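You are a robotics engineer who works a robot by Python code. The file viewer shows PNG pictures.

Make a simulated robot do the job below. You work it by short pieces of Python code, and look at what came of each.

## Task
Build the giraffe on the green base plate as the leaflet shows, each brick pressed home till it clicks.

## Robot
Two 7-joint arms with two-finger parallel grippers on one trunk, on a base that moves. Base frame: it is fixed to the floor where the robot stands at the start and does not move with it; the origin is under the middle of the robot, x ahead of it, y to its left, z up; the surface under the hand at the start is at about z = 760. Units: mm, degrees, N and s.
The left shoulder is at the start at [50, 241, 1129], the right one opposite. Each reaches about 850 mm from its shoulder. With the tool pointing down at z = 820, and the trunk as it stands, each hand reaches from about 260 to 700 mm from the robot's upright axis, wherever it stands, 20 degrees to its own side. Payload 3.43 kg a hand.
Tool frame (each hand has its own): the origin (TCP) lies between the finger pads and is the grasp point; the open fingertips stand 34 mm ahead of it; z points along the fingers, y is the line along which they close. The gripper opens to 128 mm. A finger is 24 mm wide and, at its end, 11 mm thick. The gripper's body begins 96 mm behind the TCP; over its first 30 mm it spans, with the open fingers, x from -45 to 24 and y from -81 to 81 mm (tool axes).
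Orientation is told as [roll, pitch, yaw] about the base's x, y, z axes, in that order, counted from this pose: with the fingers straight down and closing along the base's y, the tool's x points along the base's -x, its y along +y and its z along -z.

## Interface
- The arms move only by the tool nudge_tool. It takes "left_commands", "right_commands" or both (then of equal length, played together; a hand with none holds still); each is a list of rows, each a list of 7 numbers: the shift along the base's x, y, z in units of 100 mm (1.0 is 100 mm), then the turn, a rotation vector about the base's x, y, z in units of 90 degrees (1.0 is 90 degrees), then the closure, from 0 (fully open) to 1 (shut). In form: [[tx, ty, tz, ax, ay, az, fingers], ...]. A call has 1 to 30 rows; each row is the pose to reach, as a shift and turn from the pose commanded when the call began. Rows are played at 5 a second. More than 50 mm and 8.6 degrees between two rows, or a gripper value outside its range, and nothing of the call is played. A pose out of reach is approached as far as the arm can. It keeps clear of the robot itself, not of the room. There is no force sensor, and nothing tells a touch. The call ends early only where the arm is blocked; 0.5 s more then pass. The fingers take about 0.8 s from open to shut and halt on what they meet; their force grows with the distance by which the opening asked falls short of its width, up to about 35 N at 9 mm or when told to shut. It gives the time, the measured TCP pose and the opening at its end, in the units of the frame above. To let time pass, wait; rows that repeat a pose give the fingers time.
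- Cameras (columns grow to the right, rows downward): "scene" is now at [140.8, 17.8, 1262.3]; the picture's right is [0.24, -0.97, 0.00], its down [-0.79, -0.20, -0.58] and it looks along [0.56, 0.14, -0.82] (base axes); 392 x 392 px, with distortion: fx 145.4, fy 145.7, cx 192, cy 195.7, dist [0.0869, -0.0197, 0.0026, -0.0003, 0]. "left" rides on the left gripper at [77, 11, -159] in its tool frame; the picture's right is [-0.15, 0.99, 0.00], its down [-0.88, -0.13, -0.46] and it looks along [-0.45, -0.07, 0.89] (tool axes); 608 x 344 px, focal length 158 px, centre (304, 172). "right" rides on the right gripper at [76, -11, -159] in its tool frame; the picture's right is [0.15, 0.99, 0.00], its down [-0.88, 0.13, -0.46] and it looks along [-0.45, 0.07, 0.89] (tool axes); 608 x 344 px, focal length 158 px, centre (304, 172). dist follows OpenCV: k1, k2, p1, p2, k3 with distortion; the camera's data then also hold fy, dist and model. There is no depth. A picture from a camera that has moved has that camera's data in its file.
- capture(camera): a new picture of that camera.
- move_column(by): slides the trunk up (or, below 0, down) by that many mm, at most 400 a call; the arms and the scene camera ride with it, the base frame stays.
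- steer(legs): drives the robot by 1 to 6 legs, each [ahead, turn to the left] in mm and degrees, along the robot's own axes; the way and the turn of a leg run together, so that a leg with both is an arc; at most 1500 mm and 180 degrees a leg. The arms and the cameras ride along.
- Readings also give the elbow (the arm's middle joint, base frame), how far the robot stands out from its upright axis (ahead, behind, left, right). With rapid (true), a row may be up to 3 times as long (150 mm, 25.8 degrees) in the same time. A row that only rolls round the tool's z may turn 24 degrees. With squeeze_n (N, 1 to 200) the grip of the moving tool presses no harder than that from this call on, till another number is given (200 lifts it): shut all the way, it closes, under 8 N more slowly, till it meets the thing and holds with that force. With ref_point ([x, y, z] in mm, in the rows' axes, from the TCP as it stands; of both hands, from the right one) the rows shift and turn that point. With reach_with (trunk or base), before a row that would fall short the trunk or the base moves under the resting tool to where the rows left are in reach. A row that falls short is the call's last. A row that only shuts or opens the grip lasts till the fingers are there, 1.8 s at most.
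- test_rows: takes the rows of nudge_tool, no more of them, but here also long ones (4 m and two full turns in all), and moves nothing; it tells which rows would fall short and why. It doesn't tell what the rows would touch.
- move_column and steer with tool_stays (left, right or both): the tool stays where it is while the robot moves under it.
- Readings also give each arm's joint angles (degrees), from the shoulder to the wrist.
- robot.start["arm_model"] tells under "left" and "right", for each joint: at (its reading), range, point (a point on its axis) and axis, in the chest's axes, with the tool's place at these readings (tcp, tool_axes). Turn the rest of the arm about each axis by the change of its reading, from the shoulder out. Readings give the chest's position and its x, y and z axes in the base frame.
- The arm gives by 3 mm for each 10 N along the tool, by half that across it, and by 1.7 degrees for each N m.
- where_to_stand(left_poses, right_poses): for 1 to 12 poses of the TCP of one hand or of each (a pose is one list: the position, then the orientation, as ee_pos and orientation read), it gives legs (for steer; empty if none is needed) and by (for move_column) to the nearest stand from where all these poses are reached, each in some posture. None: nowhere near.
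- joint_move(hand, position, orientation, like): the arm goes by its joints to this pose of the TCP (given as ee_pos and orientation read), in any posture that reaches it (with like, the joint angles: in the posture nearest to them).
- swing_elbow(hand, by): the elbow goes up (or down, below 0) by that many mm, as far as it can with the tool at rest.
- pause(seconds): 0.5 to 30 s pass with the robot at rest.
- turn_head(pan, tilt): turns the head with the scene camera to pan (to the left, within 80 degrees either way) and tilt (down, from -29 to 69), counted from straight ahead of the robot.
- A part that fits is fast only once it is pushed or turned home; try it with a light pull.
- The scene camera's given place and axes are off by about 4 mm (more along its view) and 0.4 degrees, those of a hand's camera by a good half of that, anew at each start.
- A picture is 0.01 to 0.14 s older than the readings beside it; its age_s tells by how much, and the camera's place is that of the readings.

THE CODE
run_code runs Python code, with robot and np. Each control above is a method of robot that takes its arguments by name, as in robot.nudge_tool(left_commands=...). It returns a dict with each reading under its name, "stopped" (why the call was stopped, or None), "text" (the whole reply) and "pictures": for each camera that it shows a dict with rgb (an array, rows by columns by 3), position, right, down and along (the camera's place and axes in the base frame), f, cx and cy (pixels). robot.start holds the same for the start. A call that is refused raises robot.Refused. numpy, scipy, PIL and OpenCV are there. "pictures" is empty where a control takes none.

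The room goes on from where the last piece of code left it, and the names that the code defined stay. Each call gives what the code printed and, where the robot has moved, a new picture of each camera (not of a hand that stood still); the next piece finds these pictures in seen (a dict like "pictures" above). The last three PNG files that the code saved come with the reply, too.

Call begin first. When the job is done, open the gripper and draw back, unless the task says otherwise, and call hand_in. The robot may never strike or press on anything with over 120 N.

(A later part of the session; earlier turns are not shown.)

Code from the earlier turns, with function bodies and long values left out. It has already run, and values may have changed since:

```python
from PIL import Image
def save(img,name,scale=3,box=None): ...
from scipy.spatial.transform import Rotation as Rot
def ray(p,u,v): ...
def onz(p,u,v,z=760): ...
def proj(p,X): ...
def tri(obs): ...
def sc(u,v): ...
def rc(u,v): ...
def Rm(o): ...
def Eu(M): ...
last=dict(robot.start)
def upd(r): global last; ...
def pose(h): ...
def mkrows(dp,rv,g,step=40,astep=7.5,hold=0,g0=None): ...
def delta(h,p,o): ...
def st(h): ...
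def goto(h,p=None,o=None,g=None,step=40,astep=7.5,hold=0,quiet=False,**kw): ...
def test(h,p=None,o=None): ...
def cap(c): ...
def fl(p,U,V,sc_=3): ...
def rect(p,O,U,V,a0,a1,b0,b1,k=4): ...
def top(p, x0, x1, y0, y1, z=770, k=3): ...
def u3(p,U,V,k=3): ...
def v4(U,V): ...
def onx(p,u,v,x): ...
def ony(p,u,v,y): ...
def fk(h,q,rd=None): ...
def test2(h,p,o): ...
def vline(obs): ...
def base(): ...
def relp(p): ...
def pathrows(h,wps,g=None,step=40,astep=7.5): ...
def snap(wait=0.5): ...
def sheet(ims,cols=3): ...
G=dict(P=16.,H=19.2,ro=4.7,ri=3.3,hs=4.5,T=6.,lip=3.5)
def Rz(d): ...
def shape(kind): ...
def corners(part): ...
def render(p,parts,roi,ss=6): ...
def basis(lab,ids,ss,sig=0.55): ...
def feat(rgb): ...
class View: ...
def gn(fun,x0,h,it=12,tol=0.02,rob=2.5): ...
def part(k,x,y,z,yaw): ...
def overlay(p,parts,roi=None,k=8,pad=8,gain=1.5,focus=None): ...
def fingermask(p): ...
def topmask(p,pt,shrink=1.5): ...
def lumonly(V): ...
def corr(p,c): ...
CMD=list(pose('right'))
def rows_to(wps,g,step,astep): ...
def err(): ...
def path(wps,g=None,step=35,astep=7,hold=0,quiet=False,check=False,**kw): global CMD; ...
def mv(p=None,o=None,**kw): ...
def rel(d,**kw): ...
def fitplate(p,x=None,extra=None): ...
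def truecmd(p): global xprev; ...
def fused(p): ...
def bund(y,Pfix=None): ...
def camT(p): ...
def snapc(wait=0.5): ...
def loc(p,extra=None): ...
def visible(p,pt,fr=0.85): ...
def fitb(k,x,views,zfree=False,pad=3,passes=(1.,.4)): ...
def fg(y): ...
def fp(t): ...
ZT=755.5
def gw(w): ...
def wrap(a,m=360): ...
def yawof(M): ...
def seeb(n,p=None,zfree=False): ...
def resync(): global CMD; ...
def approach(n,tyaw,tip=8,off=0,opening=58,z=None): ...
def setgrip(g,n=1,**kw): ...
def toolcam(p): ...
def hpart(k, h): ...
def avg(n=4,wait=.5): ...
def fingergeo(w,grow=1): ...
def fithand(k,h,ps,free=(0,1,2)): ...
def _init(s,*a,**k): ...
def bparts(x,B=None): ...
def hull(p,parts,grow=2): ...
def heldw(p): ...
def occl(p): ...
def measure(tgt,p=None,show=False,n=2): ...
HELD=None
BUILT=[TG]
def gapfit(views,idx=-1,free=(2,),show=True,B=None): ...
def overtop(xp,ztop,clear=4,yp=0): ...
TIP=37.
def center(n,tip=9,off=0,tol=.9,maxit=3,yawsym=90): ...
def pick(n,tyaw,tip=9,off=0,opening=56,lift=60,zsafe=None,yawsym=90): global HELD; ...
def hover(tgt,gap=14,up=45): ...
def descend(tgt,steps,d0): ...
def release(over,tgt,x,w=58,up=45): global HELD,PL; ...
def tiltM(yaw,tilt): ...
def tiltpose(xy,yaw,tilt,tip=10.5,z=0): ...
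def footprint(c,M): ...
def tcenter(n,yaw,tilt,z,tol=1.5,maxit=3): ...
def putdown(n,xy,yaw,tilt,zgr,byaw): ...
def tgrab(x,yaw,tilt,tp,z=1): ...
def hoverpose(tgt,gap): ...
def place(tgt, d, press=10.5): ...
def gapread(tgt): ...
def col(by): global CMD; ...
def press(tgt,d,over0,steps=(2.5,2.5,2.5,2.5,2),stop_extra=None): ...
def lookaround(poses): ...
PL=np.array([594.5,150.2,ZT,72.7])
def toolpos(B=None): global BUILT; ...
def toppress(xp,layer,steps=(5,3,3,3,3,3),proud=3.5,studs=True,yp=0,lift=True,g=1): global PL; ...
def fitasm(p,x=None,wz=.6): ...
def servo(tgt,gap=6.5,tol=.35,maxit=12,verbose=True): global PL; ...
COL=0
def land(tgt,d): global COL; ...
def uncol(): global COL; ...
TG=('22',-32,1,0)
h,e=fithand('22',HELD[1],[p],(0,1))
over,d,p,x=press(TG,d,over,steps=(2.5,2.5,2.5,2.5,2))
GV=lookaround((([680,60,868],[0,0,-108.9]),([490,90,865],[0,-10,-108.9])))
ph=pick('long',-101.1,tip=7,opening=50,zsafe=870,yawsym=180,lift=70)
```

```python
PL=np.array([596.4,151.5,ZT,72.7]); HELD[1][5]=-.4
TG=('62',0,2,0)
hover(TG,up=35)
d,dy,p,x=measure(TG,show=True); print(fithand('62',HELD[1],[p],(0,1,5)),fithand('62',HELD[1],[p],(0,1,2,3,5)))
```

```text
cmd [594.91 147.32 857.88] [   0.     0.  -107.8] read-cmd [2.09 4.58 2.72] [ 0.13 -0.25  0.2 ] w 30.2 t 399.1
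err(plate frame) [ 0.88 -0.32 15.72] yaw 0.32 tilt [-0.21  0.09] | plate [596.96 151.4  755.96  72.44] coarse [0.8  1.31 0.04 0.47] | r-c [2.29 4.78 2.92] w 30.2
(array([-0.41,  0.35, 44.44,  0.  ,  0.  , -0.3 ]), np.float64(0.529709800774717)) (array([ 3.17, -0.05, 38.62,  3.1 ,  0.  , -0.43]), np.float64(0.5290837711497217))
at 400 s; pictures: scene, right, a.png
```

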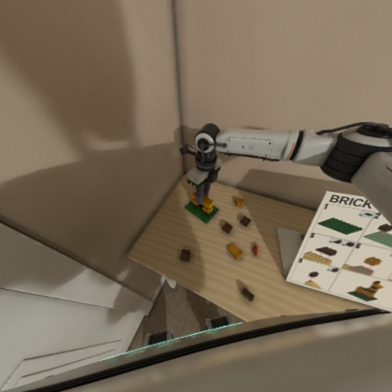

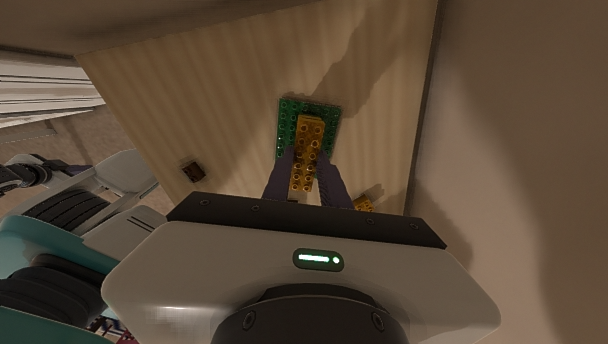

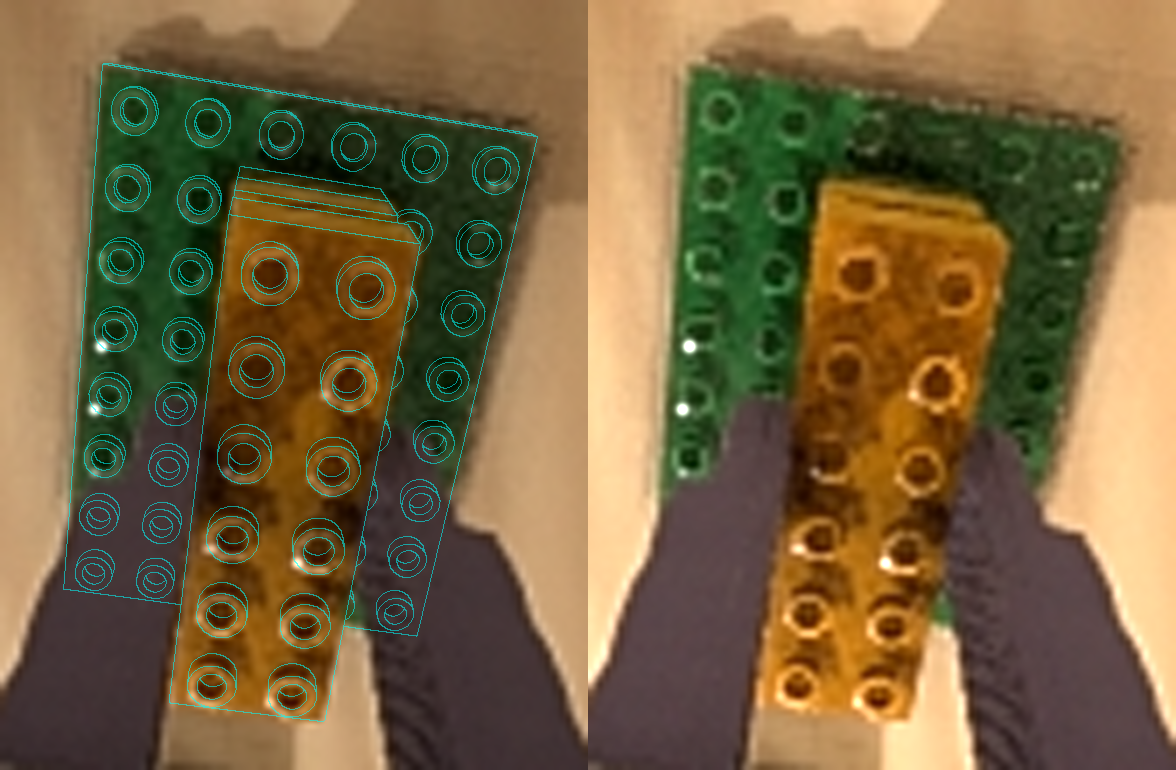

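```python
HELD[1][0]=-.5; HELD[1][5]=-.35
d,dy,p,x=servo(TG)
over,d,p,x=land(TG,d)
```

```text
err(plate frame) [ 0.96 -0.28 15.78] yaw 0.16 tilt [-0.21  0.09] | plate [596.95 151.47 756.    72.56] coarse [0.81 0.99 0.   0.43] | r-c [2.29 4.88 3.02] w 30.2
err(plate frame) [0.45 0.86 4.99] yaw 0.16 tilt [-0.14  0.07] | plate [596.66 151.92 756.42  72.61] coarse [ 0.53  0.89 -0.42  0.41] | r-c [1.05 6.81 1.37] w 30.2
err(plate frame) [-0.82 -0.63  4.6 ] yaw -0.00 tilt [-0.13  0.09] | plate [596.31 151.27 756.    72.76] coarse [0.79 0.91 0.   0.37] | r-c [ 0.86  4.9  -0.48] w 30.2
err(plate frame) [-0.16  0.13  4.4 ] yaw 0.14 tilt [-0.19  0.08] | plate [596.4  151.6  756.15  72.63] coarse [ 0.6   0.84 -0.15  0.29] | r-c [ 1.19  4.87 -1.13] w 30.2
err(plate frame) [ 0.53 -0.6   6.71] yaw 0.08 tilt [-0.18  0.09] | plate [596.43 151.75 756.    72.69] coarse [0.58 0.96 0.   0.22] | r-c [ 2.08  5.48 -1.23] w 30.2
err(plate frame) [-0.37  0.28  4.92] yaw -0.01 tilt [-0.14  0.04] | plate [597.25 151.82 756.67  72.75] coarse [ 0.37  0.8  -0.67  0.12] | r-c [ 2.24  5.66 -2.42] w 30.2
err(plate frame) [-0.26 -0.1   6.13] yaw 0.14 tilt [-0.18  0.02] | plate [596.03 151.94 756.12  72.61] coarse [ 0.63  0.53 -0.12  0.31] | r-c [ 1.48  5.   -2.21] w 30.2
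cmd gap 3.6 err(plate frame) [-0.27  0.17  3.75] yaw 0.04 tilt [-0.1   0.02] | plate [596.74 152.13 756.    72.75] coarse [0.45 0.75 0.   0.18] | r-c [ 1.28  5.7  -1.98] w 30.2
     gap by reading 4.56
cmd gap 1.3 err(plate frame) [-0.33 -0.    2.27] yaw 0.23 tilt [-0.16  0.14] | plate [596.9  152.   756.    72.49] coarse [0.36 0.37 0.   0.17] | r-c [ 1.78  5.1  -2.38] w 30.2
     gap by reading 1.86
at 408 s; pictures: scene, right, left
```

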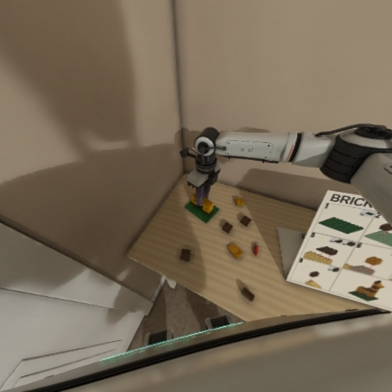

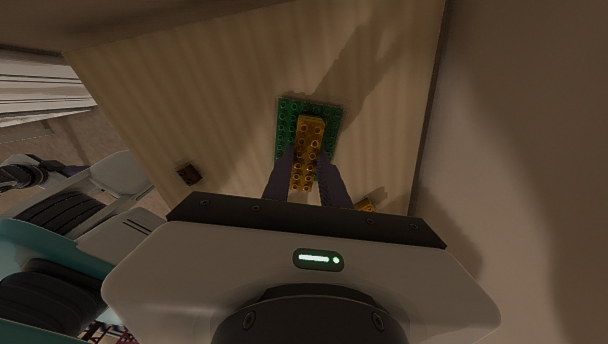

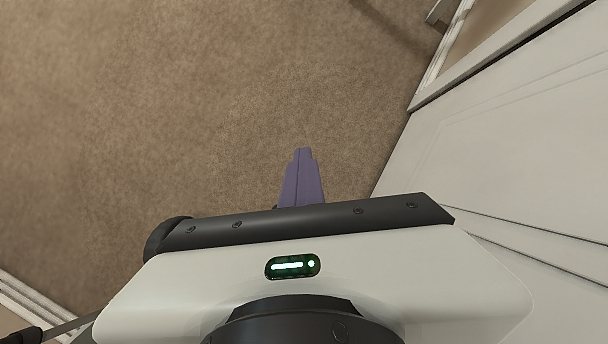

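```python
over,d,p,x=press(TG,d,over,steps=(3,3,3,3,3,2))
print(fithand('62',HELD[1],[p],(0,1)))
```

```text
err(plate frame) [-0.3   0.03  2.16] yaw 0.15 tilt [-0.16  0.06] | plate [597.13 152.2  756.    72.59] coarse [0.42 0.79 0.   0.17] | r-c [2.08 5.3  0.52] w 30.2
     over 3.9  gap by reading 1.76
err(plate frame) [-0.47 -0.03  1.53] yaw 0.20 tilt [-0.2   0.18] | plate [597.1  152.04 755.95  72.54] coarse [0.55 0.69 0.05 0.37] | r-c [1.98 5.3  3.22] w 30.2
     over 6.2  gap by reading 1.46
err(plate frame) [-0.47  0.08  1.29] yaw 0.14 tilt [-0.19  0.21] | plate [597.18 152.05 756.42  72.61] coarse [ 0.25  0.4  -0.42  0.2 ] | r-c [1.98 5.3  6.72] w 30.2
     over 9.0  gap by reading 1.96
err(plate frame) [-0.49  0.07 -1.34] yaw 0.04 tilt [-0.27  0.22] | plate [597.1  152.25 756.63  72.67] coarse [ 0.39  0.78 -0.63  0.18] | r-c [2.18 5.9  7.22] w 30.2
     over 9.4  gap by reading -0.54
err(plate frame) [-0.43  0.07 -1.35] yaw 0.08 tilt [-0.28  0.22] | plate [597.08 152.24 756.65  72.63] coarse [ 0.41  0.88 -0.65  0.16] | r-c [ 2.18  5.9  10.22] w 30.2
     over 12.3  gap by reading -0.54
err(plate frame) [-0.17 -0.1  -0.72] yaw 0.26 tilt [-0.29  0.16] | plate [596.75 152.12 756.    72.45] coarse [0.63 1.06 0.   0.39] | r-c [ 2.18  6.   12.22] w 30.2
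     over 15.0  gap by reading -0.54
(array([-0.2 ,  0.4 , 44.44,  0.  ,  0.  , -0.35]), np.float64(0.5328577310855998))
at 414 s; pictures: scene, right
```

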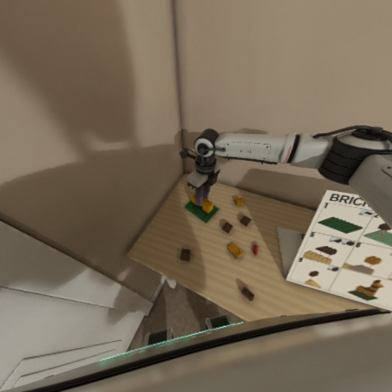

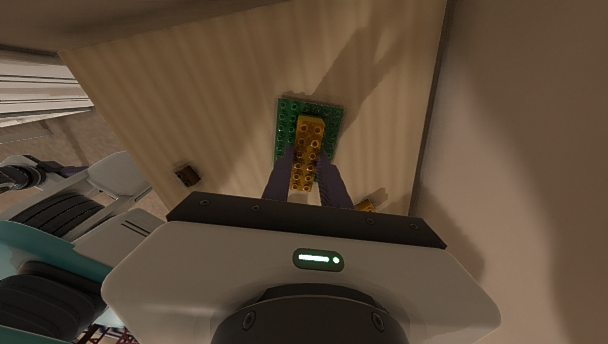

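```python
release(over-.5,TG,x); uncol()
GV=lookaround((([690,90,888],[0,0,-108.9]),([490,130,885],[0,-12,-108.9]),([570,150,890],[0,-15,-17])))
gapfit(GV); gapfit(GV,free=(2,3,4),show=False)
```

```text
single [0.09] plate [596.69 151.6  755.88  72.58]
  single [0.35] plate [596.31 152.66 756.15  72.54]
  single [0.75] plate [597.84 151.96 756.11  72.69]
joint [0.29] 0.24824944691508574
  single [ 0.01 -0.07 -0.09] plate [596.69 151.6  755.88  72.58]
  single [ 0.37 -0.07 -0.05] plate [596.31 152.66 756.15  72.54]
  single [0.1  2.01 0.24] plate [597.84 151.96 756.11  72.69]
joint [ 0.3   0.2  -0.06] 0.24795086650213247
at 425 s; pictures: scene, right, left
```

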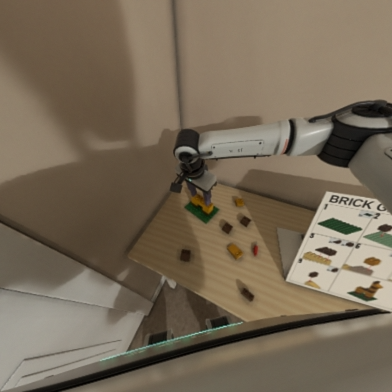

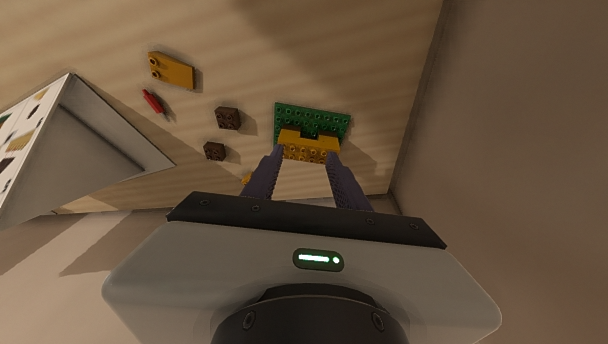

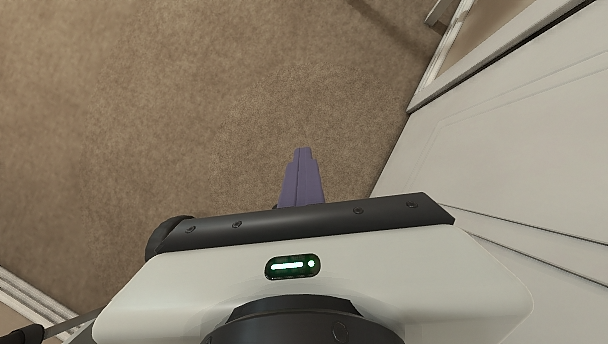

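```python
PL=np.array([596.9,152,ZT,72.6])
ph=pick('bs',14.2,tip=5,off=-2,opening=52,zsafe=900,yawsym=180,lift=90)
HELD[1][5]=-.45; HELD[1][1]=.35
TG=('s2',0,3,0)
hover(TG,up=35)
d,dy,p,x=measure(TG,show=True); print(fithand('s2',HELD[1],[p],(0,1)))
```

```text
bs brick [381.39 129.41 755.5  195.12] e 0.256 d [ -3.95  -5.96 -30.35] dyaw 0.7
bs brick [382.32 127.83 755.5  199.07] e 0.343 d [-0.1  -1.28 -0.72] dyaw 4.12
bs brick [382.4  125.02 755.5  201.13] e 0.35 d [ 0.67 -2.27  0.33] dyaw 2.15
bs brick [378.31 137.27 755.5  199.55] e 0.34 d [-2.17 11.98 -0.57] dyaw 0.63
cmd [382.23 122.58 801.84] [ 0.    0.   19.02] read-cmd [ 0.27  3.52 -3.54] [-0.25  0.12  0.28] w 30.8 t 434.1
tz [np.float64(798.057065288872), np.float64(798.2352136036195)] held [-2.77  0.47 42.65  0.    0.    0.  ] 0.116 w 30.8
cmd [596.14 152.87 878.99] [   0.     0.  -107.9] read-cmd [ 0.86  3.53 -3.69] [ 0.29 -0.09  0.5 ] w 30.8 t 441.8
err(plate frame) [ 1.41 -0.11 12.95] yaw 0.28 tilt [-0.31  0.1 ] | plate [596.   153.49 755.79  72.69] coarse [ 0.    0.39  0.21 -0.13] | r-c [ 0.66  3.83 -3.69] w 30.8
(array([-2.97,  0.53, 42.65,  0.  ,  0.  , -0.45]), np.float64(0.5495144681866996))
at 442 s; pictures: scene, right, h.png, a.png
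```

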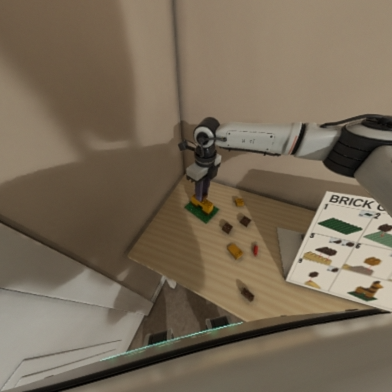

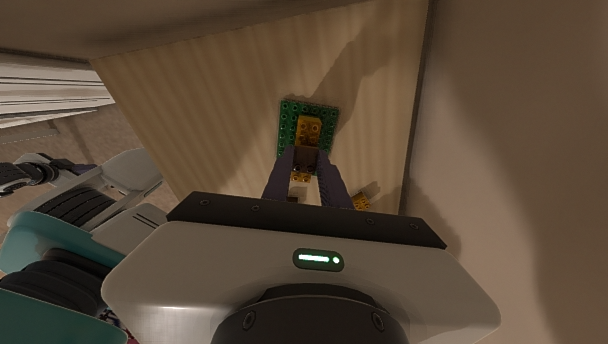

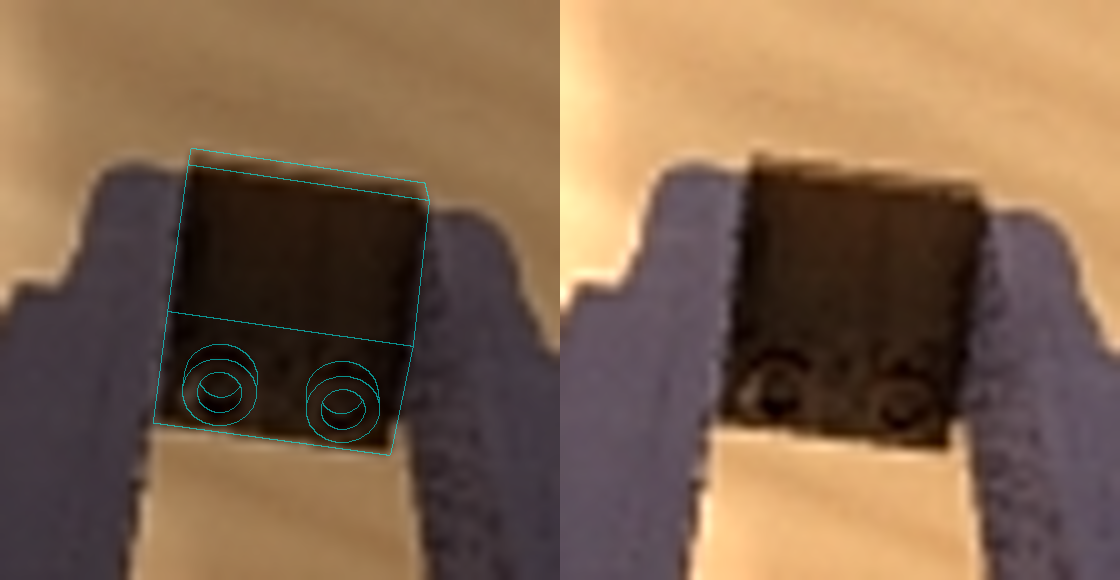

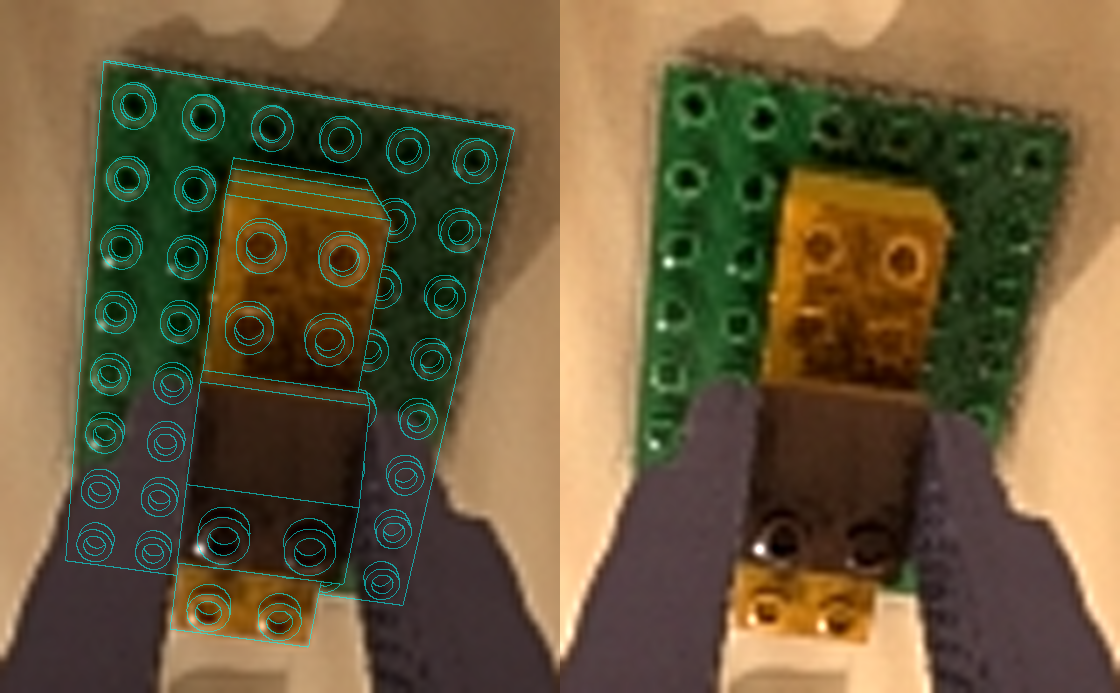

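```python
HELD[1][0]=-2.85
d,dy,p,x=servo(TG)
over,d,p,x=land(TG,d)
```

```text
err(plate frame) [ 1.37 -0.15 13.18] yaw 0.34 tilt [-0.36  0.1 ] | plate [595.91 153.61 755.67  72.64] coarse [0.18 0.46 0.33 0.1 ] | r-c [ 0.56  3.93 -3.59] w 30.8
err(plate frame) [ 0.21 -0.34  7.06] yaw -0.24 tilt [-0.25  0.13] | plate [596.77 152.88 756.    72.69] coarse [ 0.14  0.25  0.   -0.09] | r-c [ 2.31  3.69 -3.08] w 30.8
err(plate frame) [-0.52  0.54  6.36] yaw -0.21 tilt [-0.29  0.15] | plate [597.32 151.55 756.    72.63] coarse [ 0.01  0.23  0.   -0.09] | r-c [ 2.59  2.08 -3.6 ] w 30.8
err(plate frame) [-0.45  0.44  6.4 ] yaw -0.13 tilt [-0.29  0.16] | plate [597.21 151.52 756.    72.55] coarse [0.09 0.25 0.   0.05] | r-c [ 2.16  1.87 -3.67] w 30.8
err(plate frame) [0.37 1.21 6.31] yaw -0.13 tilt [-0.31  0.14] | plate [596.68 152.87 756.    72.55] coarse [0.04 0.07 0.   0.08] | r-c [-0.29  4.23 -4.12] w 30.8
err(plate frame) [0.3  1.01 6.28] yaw -0.12 tilt [-0.31  0.14] | plate [596.67 152.9  756.03  72.53] coarse [ 0.1   0.23 -0.03  0.01] | r-c [-0.52  4.51 -4.22] w 30.8
err(plate frame) [0.31 0.98 5.01] yaw -0.10 tilt [-0.3   0.11] | plate [596.69 152.91 755.74  72.51] coarse [ 0.17  0.4   0.26 -0.01] | r-c [-0.45  4.29 -5.93] w 30.8
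err(plate frame) [-0.5   0.19  6.24] yaw -0.14 tilt [-0.35  0.13] | plate [597.2  152.47 756.    72.6 ] coarse [-0.07  0.26  0.   -0.07] | r-c [ 0.46  2.83 -4.87] w 30.8
err(plate frame) [-0.57  0.38  6.02] yaw -0.15 tilt [-0.35  0.13] | plate [597.26 152.58 756.18  72.62] coarse [ 0.09  0.1  -0.18  0.  ] | r-c [ 0.39  2.65 -5.  ] w 30.8
err(plate frame) [-0.5   0.36  6.2 ] yaw -0.12 tilt [-0.35  0.13] | plate [597.22 152.52 756.    72.59] coarse [0.02 0.14 0.   0.  ] | r-c [ 0.28  2.52 -5.24] w 30.8
err(plate frame) [-0.53  0.31  6.2 ] yaw -0.16 tilt [-0.35  0.13] | plate [597.23 152.52 756.    72.63] coarse [ 0.04  0.1   0.   -0.03] | r-c [ 0.21  2.46 -5.39] w 30.8
err(plate frame) [ 0.18 -0.43  6.9 ] yaw -0.17 tilt [-0.27  0.1 ] | plate [596.06 152.4  756.    72.64] coarse [ 0.14  0.32  0.   -0.05] | r-c [-0.45  3.29 -4.84] w 30.8
cmd gap 3.6 err(plate frame) [ 0.13 -0.48  3.74] yaw -0.09 tilt [-0.28  0.13] | plate [596.53 152.63 755.7   72.58] coarse [0.16 0.26 0.3  0.02] | r-c [ 0.75  2.69 -5.23] w 30.8
     gap by reading 3.75
cmd gap 1.3 err(plate frame) [ 0.07 -0.59  2.74] yaw -0.04 tilt [-0.21  0.11] | plate [596.68 152.7  755.69  72.5 ] coarse [0.17 0.26 0.31 0.08] | r-c [ 1.05  3.39 -3.43] w 30.8
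     gap by reading 3.25
at 455 s; pictures: scene, right, left
```

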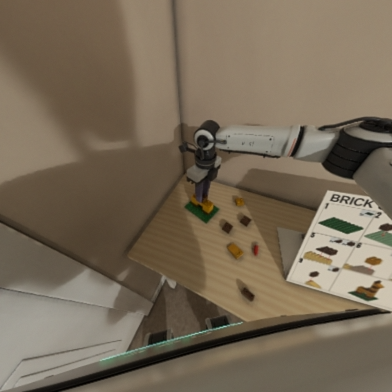

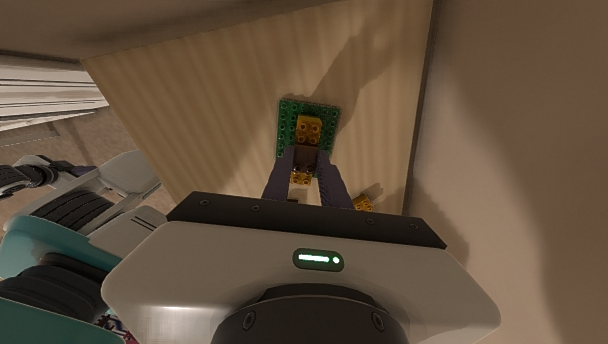

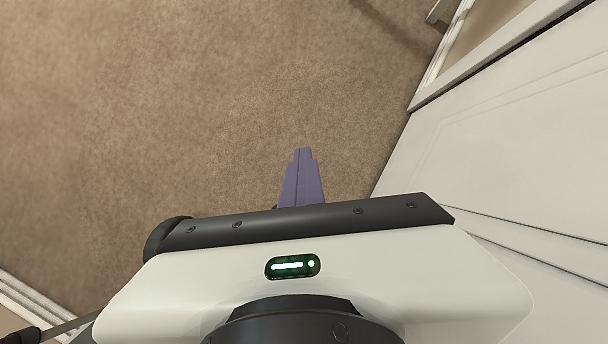

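```python
over,d,p,x=press(TG,d,over,steps=(2.5,2.5,2.5,2.5))
print(fithand('s2',HELD[1],[p],(0,1)))
```

```text
err(plate frame) [ 0.53 -0.18  2.87] yaw -0.03 tilt [-0.1   0.23] | plate [596.27 152.94 755.95  72.48] coarse [0.09 0.02 0.05 0.06] | r-c [ 0.15  4.29 -0.53] w 30.8
     over 4.1  gap by reading 3.65
err(plate frame) [ 0.61 -0.19  2.95] yaw -0.00 tilt [-0.08  0.15] | plate [596.2  152.93 755.87  72.45] coarse [0.14 0.18 0.13 0.1 ] | r-c [0.15 4.29 1.97] w 30.8
     over 6.6  gap by reading 3.65
err(plate frame) [ 0.76 -0.25  2.95] yaw -0.01 tilt [0.24 0.17] | plate [596.22 152.75 755.91  72.45] coarse [0.2  0.1  0.09 0.1 ] | r-c [0.15 4.59 4.37] w 30.8
     over 9.2  gap by reading 3.55
err(plate frame) [ 0.76 -0.24  2.92] yaw 0.01 tilt [0.   0.19] | plate [596.11 153.14 755.95  72.44] coarse [0.16 0.18 0.05 0.03] | r-c [0.15 4.49 6.77] w 30.8
     over 11.6  gap by reading 3.45
(array([-2.91,  0.6 , 42.65,  0.  ,  0.  , -0.45]), np.float64(0.5835772591715965))
at 459 s; pictures: scene
```

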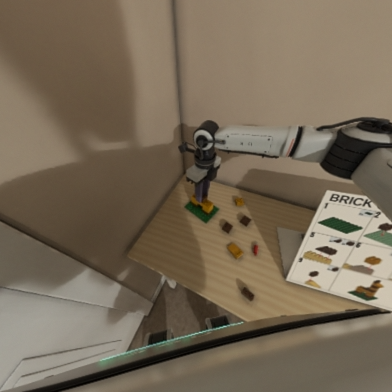

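```python
release(over,TG,x); uncol()
def gapfit(views,idx=-1,free=(2,),show=True,y0=None):
    global BUILT
    B=list(BUILT); sv=BUILT; xs=[]
    for p in views:   # locate the build without the brick in question
        m=hull(p,[bparts(PL,B)[idx]],4); BUILT=[b for i,b in enumerate(B) if i!=idx%len(B)]
        global occl; oc=occl; occl=lambda q,oc=oc,m=m: oc(q)|m
        try: xs.append(fitasm(p)[0])
        finally: occl=oc; BUILT=sv
    def parts(x,y):
        Ps=bparts(x,B); q=Ps[idx]; g=np.zeros(6); g[list(free)]=y
        q['t']=q['t']+Rz(x[3])@g[:3]; q['R']=Rz(x[3])@Rot.from_rotvec(np.radians(g[3:])).as_matrix()@Rz(-x[3])@q['R']; return Ps
    y0=np.array([1.5 if f==2 else 0. for f in free]); hs=np.array([.3,.3,.4,1,1,1])[list(free)]
    Vs=[View(p,[part('plate',*x)]+parts(x,y0),focus=[parts(x,y0)[idx]],mask=occl(p),pad=4) for p,x in zip(views,xs)]
    if len(free)==1:
      for V,x in zip(Vs,xs): print('  single',gn(lambda y:V.res([part('plate',*x)]+parts(x,y)),y0,hs)[0],'plate',x)
    y,e=gn(lambda y:np.concatenate([V.res([part('plate',*x)]+parts(x,y)) for V,x in zip(Vs,xs)]),y0,hs); print('joint',free,y,round(e,3))
    if show:
        ims=[overlay(p,[part('plate',*x)]+parts(x,0*y),focus=[parts(x,0*y)[idx]],k=9,pad=10,gain=2) for p,x in zip(views,xs)]
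        ims+=[overlay(p,[],focus=[parts(x,0*y)[idx]],k=9,pad=10,gain=2.5) for p,x in zip(views,xs)]
        Image.fromarray(sheet(ims,len(views))).save('a.png')
    global XS; XS=np.mean(xs,0)
    return y
def views3(xp,layer,open_=True):
    # three looks at the brick at xp/layer: from both flanks and steeply from behind
    z=ZT+G['T']+G['H']*(layer+1)+G['hs']+TIP+22; c=PL[:3]+Rz(PL[3])@[xp,0,0]; out=[]
    yw=PL[3]-180
    if CMD[0][2]<z: mv([CMD[0][0],CMD[0][1],z],quiet=True)
    for off,o_ in (((-45,-105),[0,0,yw]),((-45,110),[0,0,yw]),((-20,30),Rz(yw)@Rm([0,-14,0]))):
        q=c+Rz(PL[3])@[off[0],off[1],0]; q[2]=z
        mv(q,o_,check=True,quiet=True); out.append(avg(3))
    return out
GV=views3(0,3)
gapfit(GV); gapfit(GV,free=(0,1,2,5),show=False); gapfit(GV,free=(0,1,2,3,4,5),show=False)
```

```text
single [1.93] plate [595.85 152.7  756.    72.54]
  single [5.11] plate [596.32 152.62 756.12  72.58]
  single [2.08] plate [595.77 150.85 756.2   72.59]
joint (2,) [2.85] 0.307
joint (0, 1, 2, 5) [ 0.77 -0.78  3.63 -0.39] 0.286
joint (0, 1, 2, 3, 4, 5) [ 0.71 -0.84  3.64 -0.27  0.36 -0.34] 0.286
at 467 s; pictures: scene, right, left, a.png
```

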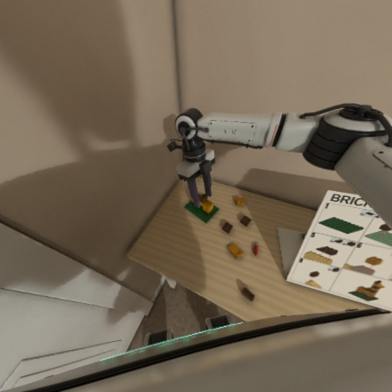

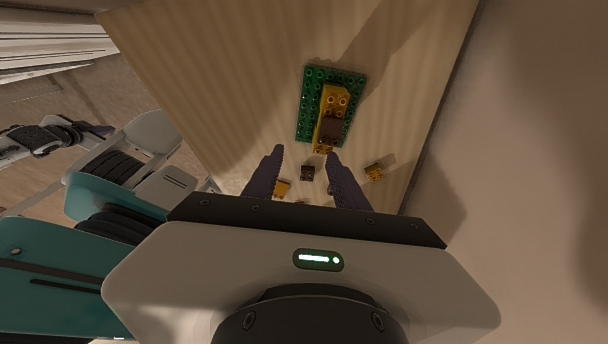

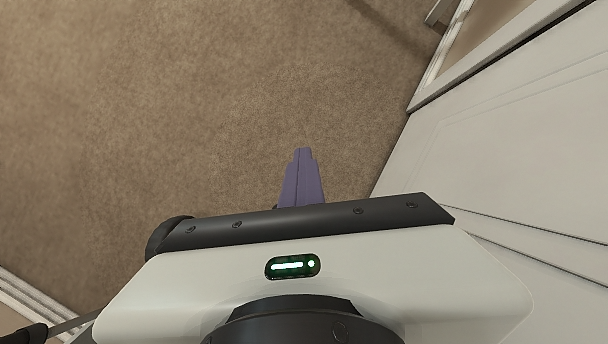

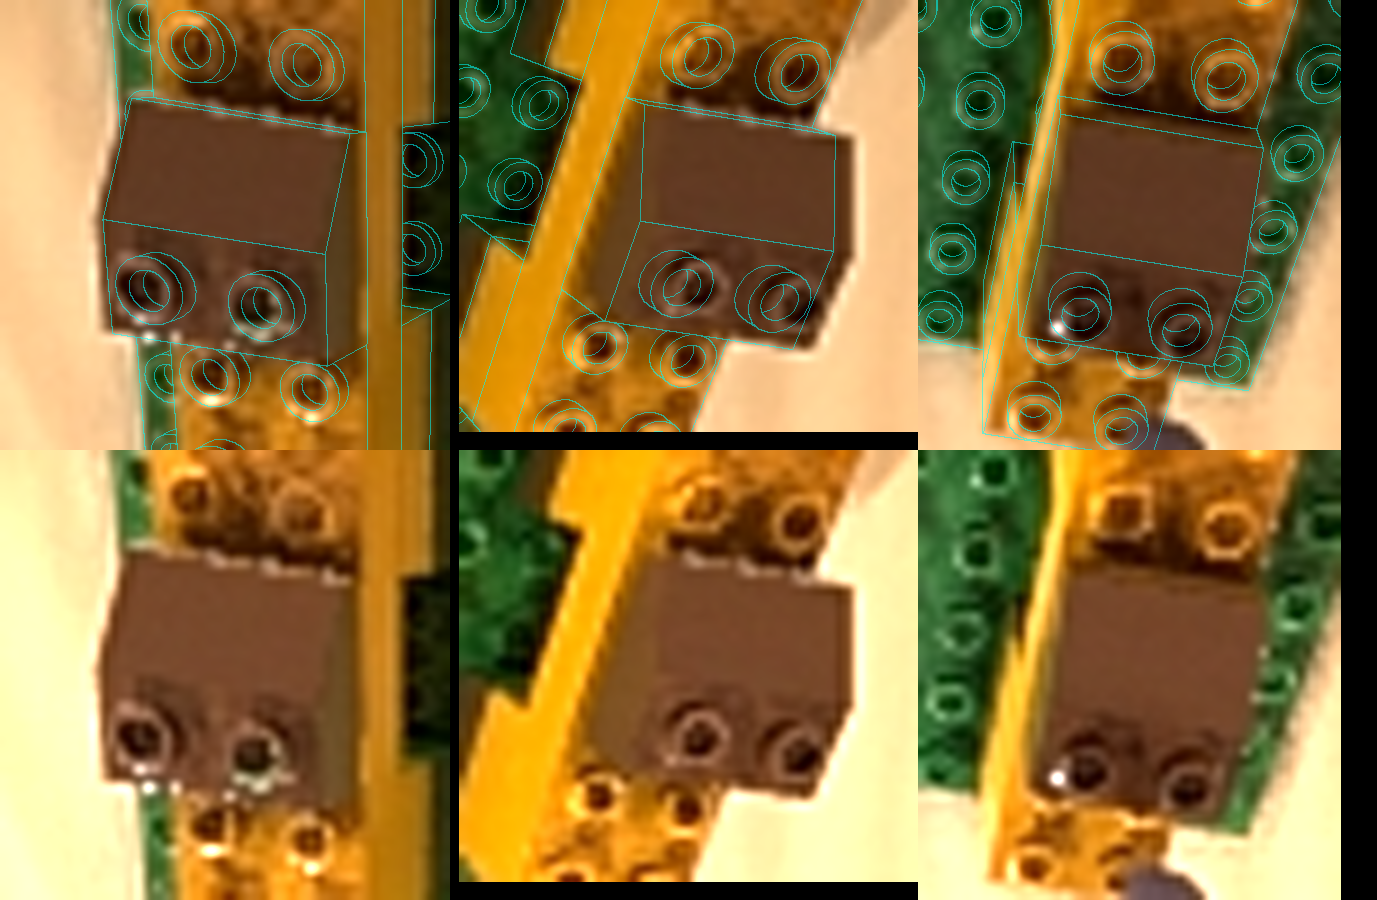

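```python
PL=np.array([596.1,152.2,ZT,72.56])
def regrip(tgt,off3,tip=5,offx=0):
    global HELD,BUILT
    T=bparts([0,0,0,0],[tgt])[0]['t']+off3
    want=T+[offx,0,TIP+tip]; M=Rm([0,0,PL[3]-180-.45]); c=PL[:3]+Rz(PL[3])@want
    mv([c[0],c[1]-2,max(CMD[0][2],c[2]+35)],M,g=gw(52),quiet=True,check=True); mv(c-err()[0]+[0,0,24],M,quiet=True,step=12)
    t,x,p=toolpos(); e=want-t; print(e); path([(CMD[0]+Rz(x[3])@e*[1,1,0],None),(CMD[0]+Rz(x[3])@e,None)],step=8,quiet=True)
    for i in range(4):
        t,x,p=toolpos(); e=want-t; print(e)
        if abs(e[0])<1.5 and abs(e[1]-.35)<.6 and abs(e[2])<1.3 or i==3: break
        rel(Rz(x[3])@(e-[0,.35,0])*.7,quiet=True)
    setgrip(1,2); BUILT=[b for b in BUILT if b!=tgt]
    HELD=(tgt[0],np.array([T[0]-t[0],.35,t[2]-T[2],0,0,-.45+tgt[3]])); print(HELD)
regrip(TG,[.75,-.8,3.6],offx=-1)
d,dy,p,x=measure(TG)
rel([0,0,6],step=3,quiet=True)
d,dy,p,x=measure(TG,show=True,n=4); print(fithand('s2',HELD[1],[p],(0,1)))
```

```text
[  0.32  -0.59 -22.95]
[ 0.97 -0.5   0.3 ]
[-0.18  0.16 -0.99]
cmd [597.8  149.14 870.16] [   0.      0.   -107.89] read-cmd [-0.3   3.26 -3.26] [0.03 0.1  0.29] w 30.6 t 473.7
('s2', array([ 0.82,  0.35, 42.99,  0.  ,  0.  , -0.45]))
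err(plate frame) [0.85 0.18 3.22] yaw 0.43 tilt [-0.02 -0.08] | plate [598.05 152.12 756.42  72.41] coarse [ 0.05  0.12 -0.42 -0.09] | r-c [-0.3   3.16 -3.26] w 30.6
err(plate frame) [0.88 0.07 9.84] yaw 0.55 tilt [-0.04 -0.07] | plate [598.67 152.17 756.45  72.25] coarse [-0.05  0.3  -0.45 -0.16] | r-c [ 0.5   2.66 -2.56] w 30.6
(array([ 0.27,  0.43, 42.99,  0.  ,  0.  , -0.45]), np.float64(0.5331131077528539))
at 475 s; pictures: scene, right, a.png
```

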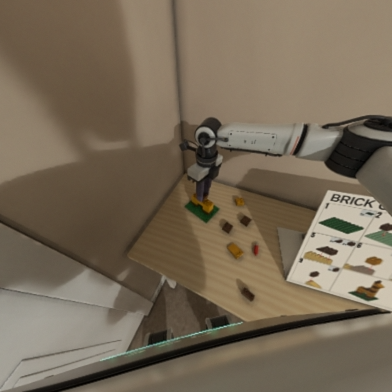

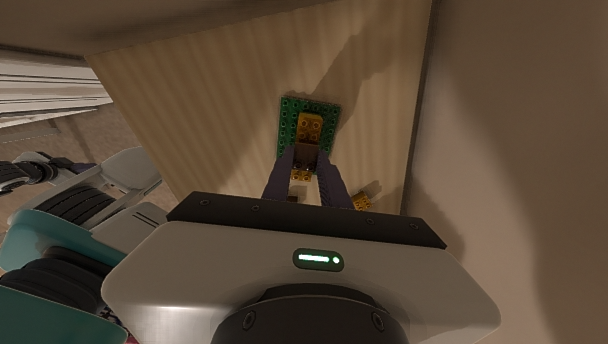

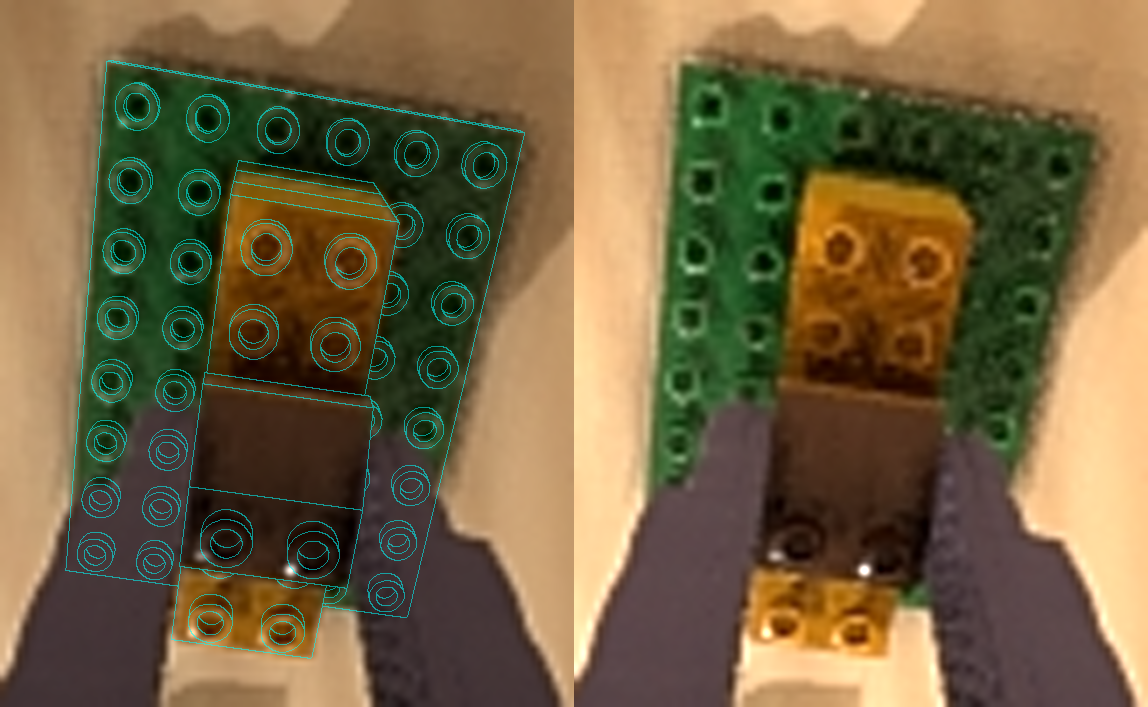

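```python
rng=np.random.default_rng(0)
import io,contextlib
def qmeasure(tgt,n=2):
    with contextlib.redirect_stdout(io.StringIO()): return measure(tgt,n=n)
def servo(tgt,gap=6.3,tol=.22,maxit=25,bias=(0,0)):
    global PL
    hist=[]; log=[]
    for i in range(maxit):
        d,dy,p,x=qmeasure(tgt); dz=gap-d[2]; PL=np.array([x[0],x[1],ZT,x[3]])*.4+PL*.6
        e=d[:2]-(Rz(x[3])@[bias[0],bias[1],0])[:2]
        log.append(np.round(Rz(x[3]).T@d,2).tolist())
        if abs(dz)<2.5: hist.append(CMD[0][:2]-e)
        aim=np.mean(hist[-6:],0) if hist else CMD[0][:2]-e
        if np.linalg.norm(e)<tol+.01*i and -1.8<dz<1.2 and abs(dy)<.4: break
        if i==maxit-1: print('not converged'); break
        if len(hist)>1: aim=aim+rng.uniform(-.35,.35,2)
        mv(np.r_[aim,CMD[0][2]+dz*(.9 if abs(dz)>2 else .5)],Rz(-dy*.8 if abs(dy)>.25 else 0)@CMD[1],quiet=True,step=8)
    print(log,'yaw %.2f'%dy)
    return d,dy,p,x
def colpress(tgt,d,levels=(3.8,1.5,-1,-3.5,-6,-8)):
    global COL
    z00=CMD[0][2]-d[2]
    for zc in levels:
        by=z00+zc-CMD[0][2]; col(by); COL+=by; d,dy,p,x=qmeasure(tgt)
        print('cmd gap %.1f'%zc,'err',Rz(x[3]).T@d,'yaw %.2f'%dy,'reading %.2f'%gapread(tgt),'over %.1f'%(d[2]-zc),'plate',x,last['right_orientation'])
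    return d[2]-zc,d,p,x
PL=np.array([598.3,152.2,ZT,72.35]); HELD[1][0]=.45; HELD[1][1]=.38
d,dy,p,x=servo(TG)
over,d,p,x=colpress(TG,d)
```

```text
not converged
[[0.49, 0.12, 9.77], [0.47, 0.26, 6.32], [0.46, 0.01, 5.67], [-0.45, -0.53, 4.88], [0.49, 0.05, 6.32], [-0.2, -0.64, 6.99], [-0.12, -0.61, 7.24], [0.7, 0.17, 5.9], [0.57, 0.0, 5.88], [-0.4, 0.24, 5.95], [-0.4, 0.24, 5.99], [-0.33, 0.14, 7.43], [-0.46, 0.22, 6.48], [-1.27, 0.89, 5.97], [-0.33, 0.18, 6.68], [-0.38, 0.16, 6.46], [0.22, -0.59, 6.14], [0.23, -0.6, 6.14], [0.15, -0.63, 6.14], [0.04, -0.63, 6.64], [0.11, -0.74, 5.81], [0.05, -0.6, 5.64], [0.2, -0.66, 7.18], [1.01, 0.03, 5.93], [0.23, 0.57, 5.89]] yaw 0.07
cmd gap 3.8 err [-0.02  0.86  3.57] yaw -0.03 reading 3.31 over -0.2 plate [598.3  153.15 755.55  72.44] [-0.1, 0.0, -108.1]
cmd gap 1.5 err [0.03 0.61 2.49] yaw -0.08 reading 2.61 over 1.0 plate [598.09 152.83 755.92  72.42] [0.0, 0.1, -108.1]
cmd gap -1.0 err [0.07 0.49 2.23] yaw 0.04 reading 2.51 over 3.2 plate [598.3  152.67 756.    72.22] [0.1, 0.1, -108.2]
cmd gap -3.5 err [0.17 0.53 2.57] yaw -0.00 reading 2.41 over 6.1 plate [597.87 152.28 756.    72.23] [0.2, 0.2, -108.2]
cmd gap -6.0 err [0.22 0.56 2.27] yaw -0.12 reading 2.41 over 8.3 plate [598.26 152.28 755.56  72.39] [0.3, 0.3, -108.2]
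cmd gap -8.0 err [0.18 0.59 2.31] yaw -0.07 reading 2.41 over 10.3 plate [598.49 152.41 755.51  72.4 ] [0.5, 0.3, -108.1]
at 505 s; pictures: scene, right, left
```

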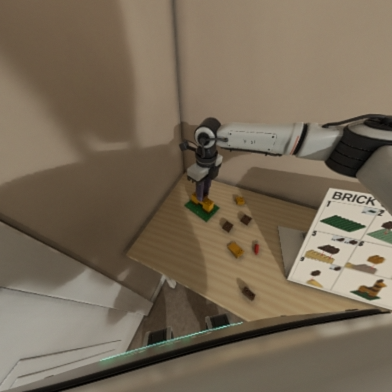

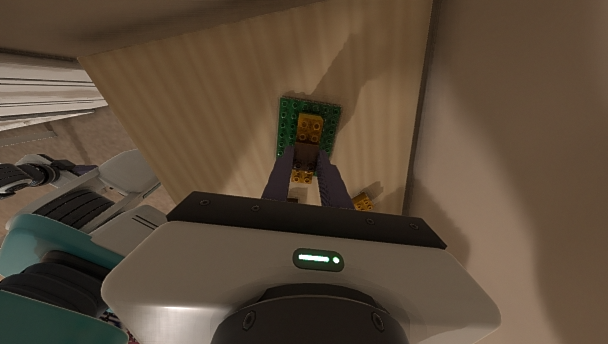

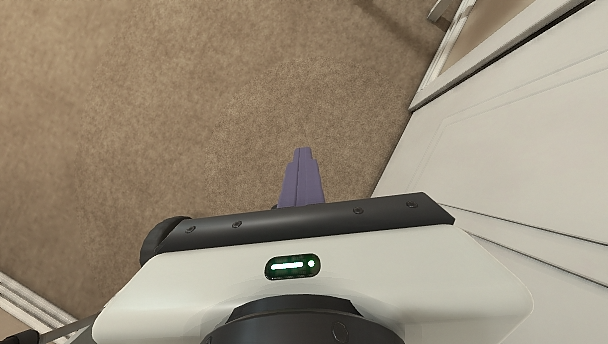

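```python
def show1(tag=''):
    d,dy,p,x=qmeasure(TG); print(tag,'err',Rz(x[3]).T@d,'yaw %.2f'%dy,'reading %.2f'%gapread(TG),'plate',x,last['right_orientation'],'r-c',err()[0]); return d,dy,p,x
col(3); COL+=3; d,dy,p,x=show1('ease')
for i in range(3):
    rel(Rz(PL[3])@[0,-.7,0],quiet=True); d,dy,p,x=show1('nudge')
    if d[2]<1: break
```

```text
ease err [0.21 0.57 2.15] yaw -0.05 reading 2.41 plate [598.26 152.3  755.72  72.38] [0.3, 0.1, -108.1] r-c [-0.3   4.04  2.18]
nudge err [0.22 0.58 2.24] yaw -0.02 reading 2.51 plate [598.14 152.49 755.66  72.38] [0.1, 0.2, -108.1] r-c [-0.67  4.26  2.28]
nudge err [0.25 0.38 2.25] yaw -0.07 reading 2.31 plate [598.07 152.87 755.79  72.33] [-0.2, 0.1, -108.2] r-c [-1.04  4.47  2.08]
nudge err [-0.48 -0.17 -1.38] yaw 0.17 reading -1.19 plate [599.08 153.25 756.22  72.18] [-0.2, 0.0, -108.1] r-c [-0.4   3.98 -1.42]
at 509 s; pictures: scene, right, left
```

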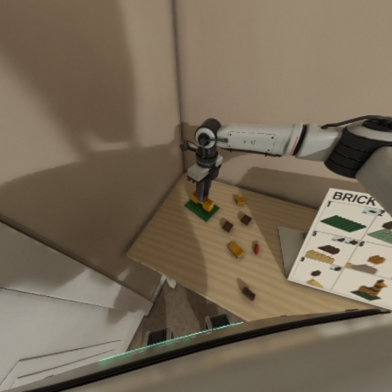

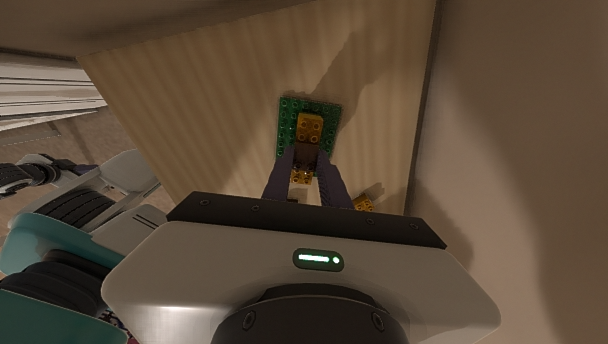

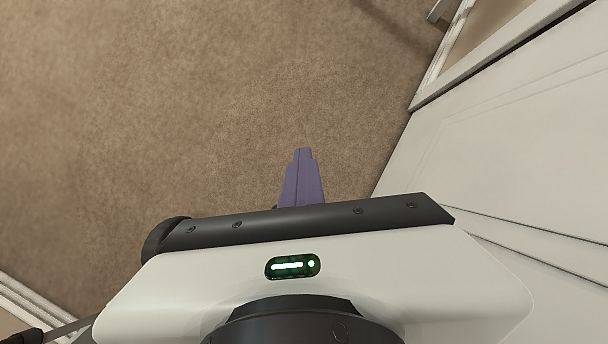

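```python
rel(Rz(PL[3])@[0,.7,0],quiet=True)
for s_ in (3.5,3.5):
    rel([0,0,-s_],quiet=True,step=3); d,dy,p,x=show1('press')
release(10.5,TG,x); uncol()
GV=views3(0,3); PL=np.array([x[0],x[1],ZT,x[3]])
gapfit(GV); gapfit(GV,free=(0,1,2,5),show=False); print(XS)
```

```text
press err [-0.28 -0.19 -1.42] yaw 0.20 reading -1.29 plate [599.22 152.44 756.08  72.15] [0.1, 0.3, -108.1] r-c [0.26 3.87 1.98]
press err [-0.26 -0.2  -1.38] yaw 0.20 reading -1.29 plate [599.21 152.48 756.    72.15] [0.1, 0.3, -108.1] r-c [0.26 3.87 5.48]
  single [-0.55] plate [597.53 151.58 756.    72.27]
  single [0.44] plate [598.87 152.37 756.13  72.37]
  single [-0.87] plate [598.28 151.84 756.47  72.2 ]
joint (2,) [0.13] 0.272
joint (0, 1, 2, 5) [ 0.18 -0.28 -0.14 -0.31] 0.268
[598.23 151.93 756.2   72.28]
at 521 s; pictures: scene, right, left, a.png
```

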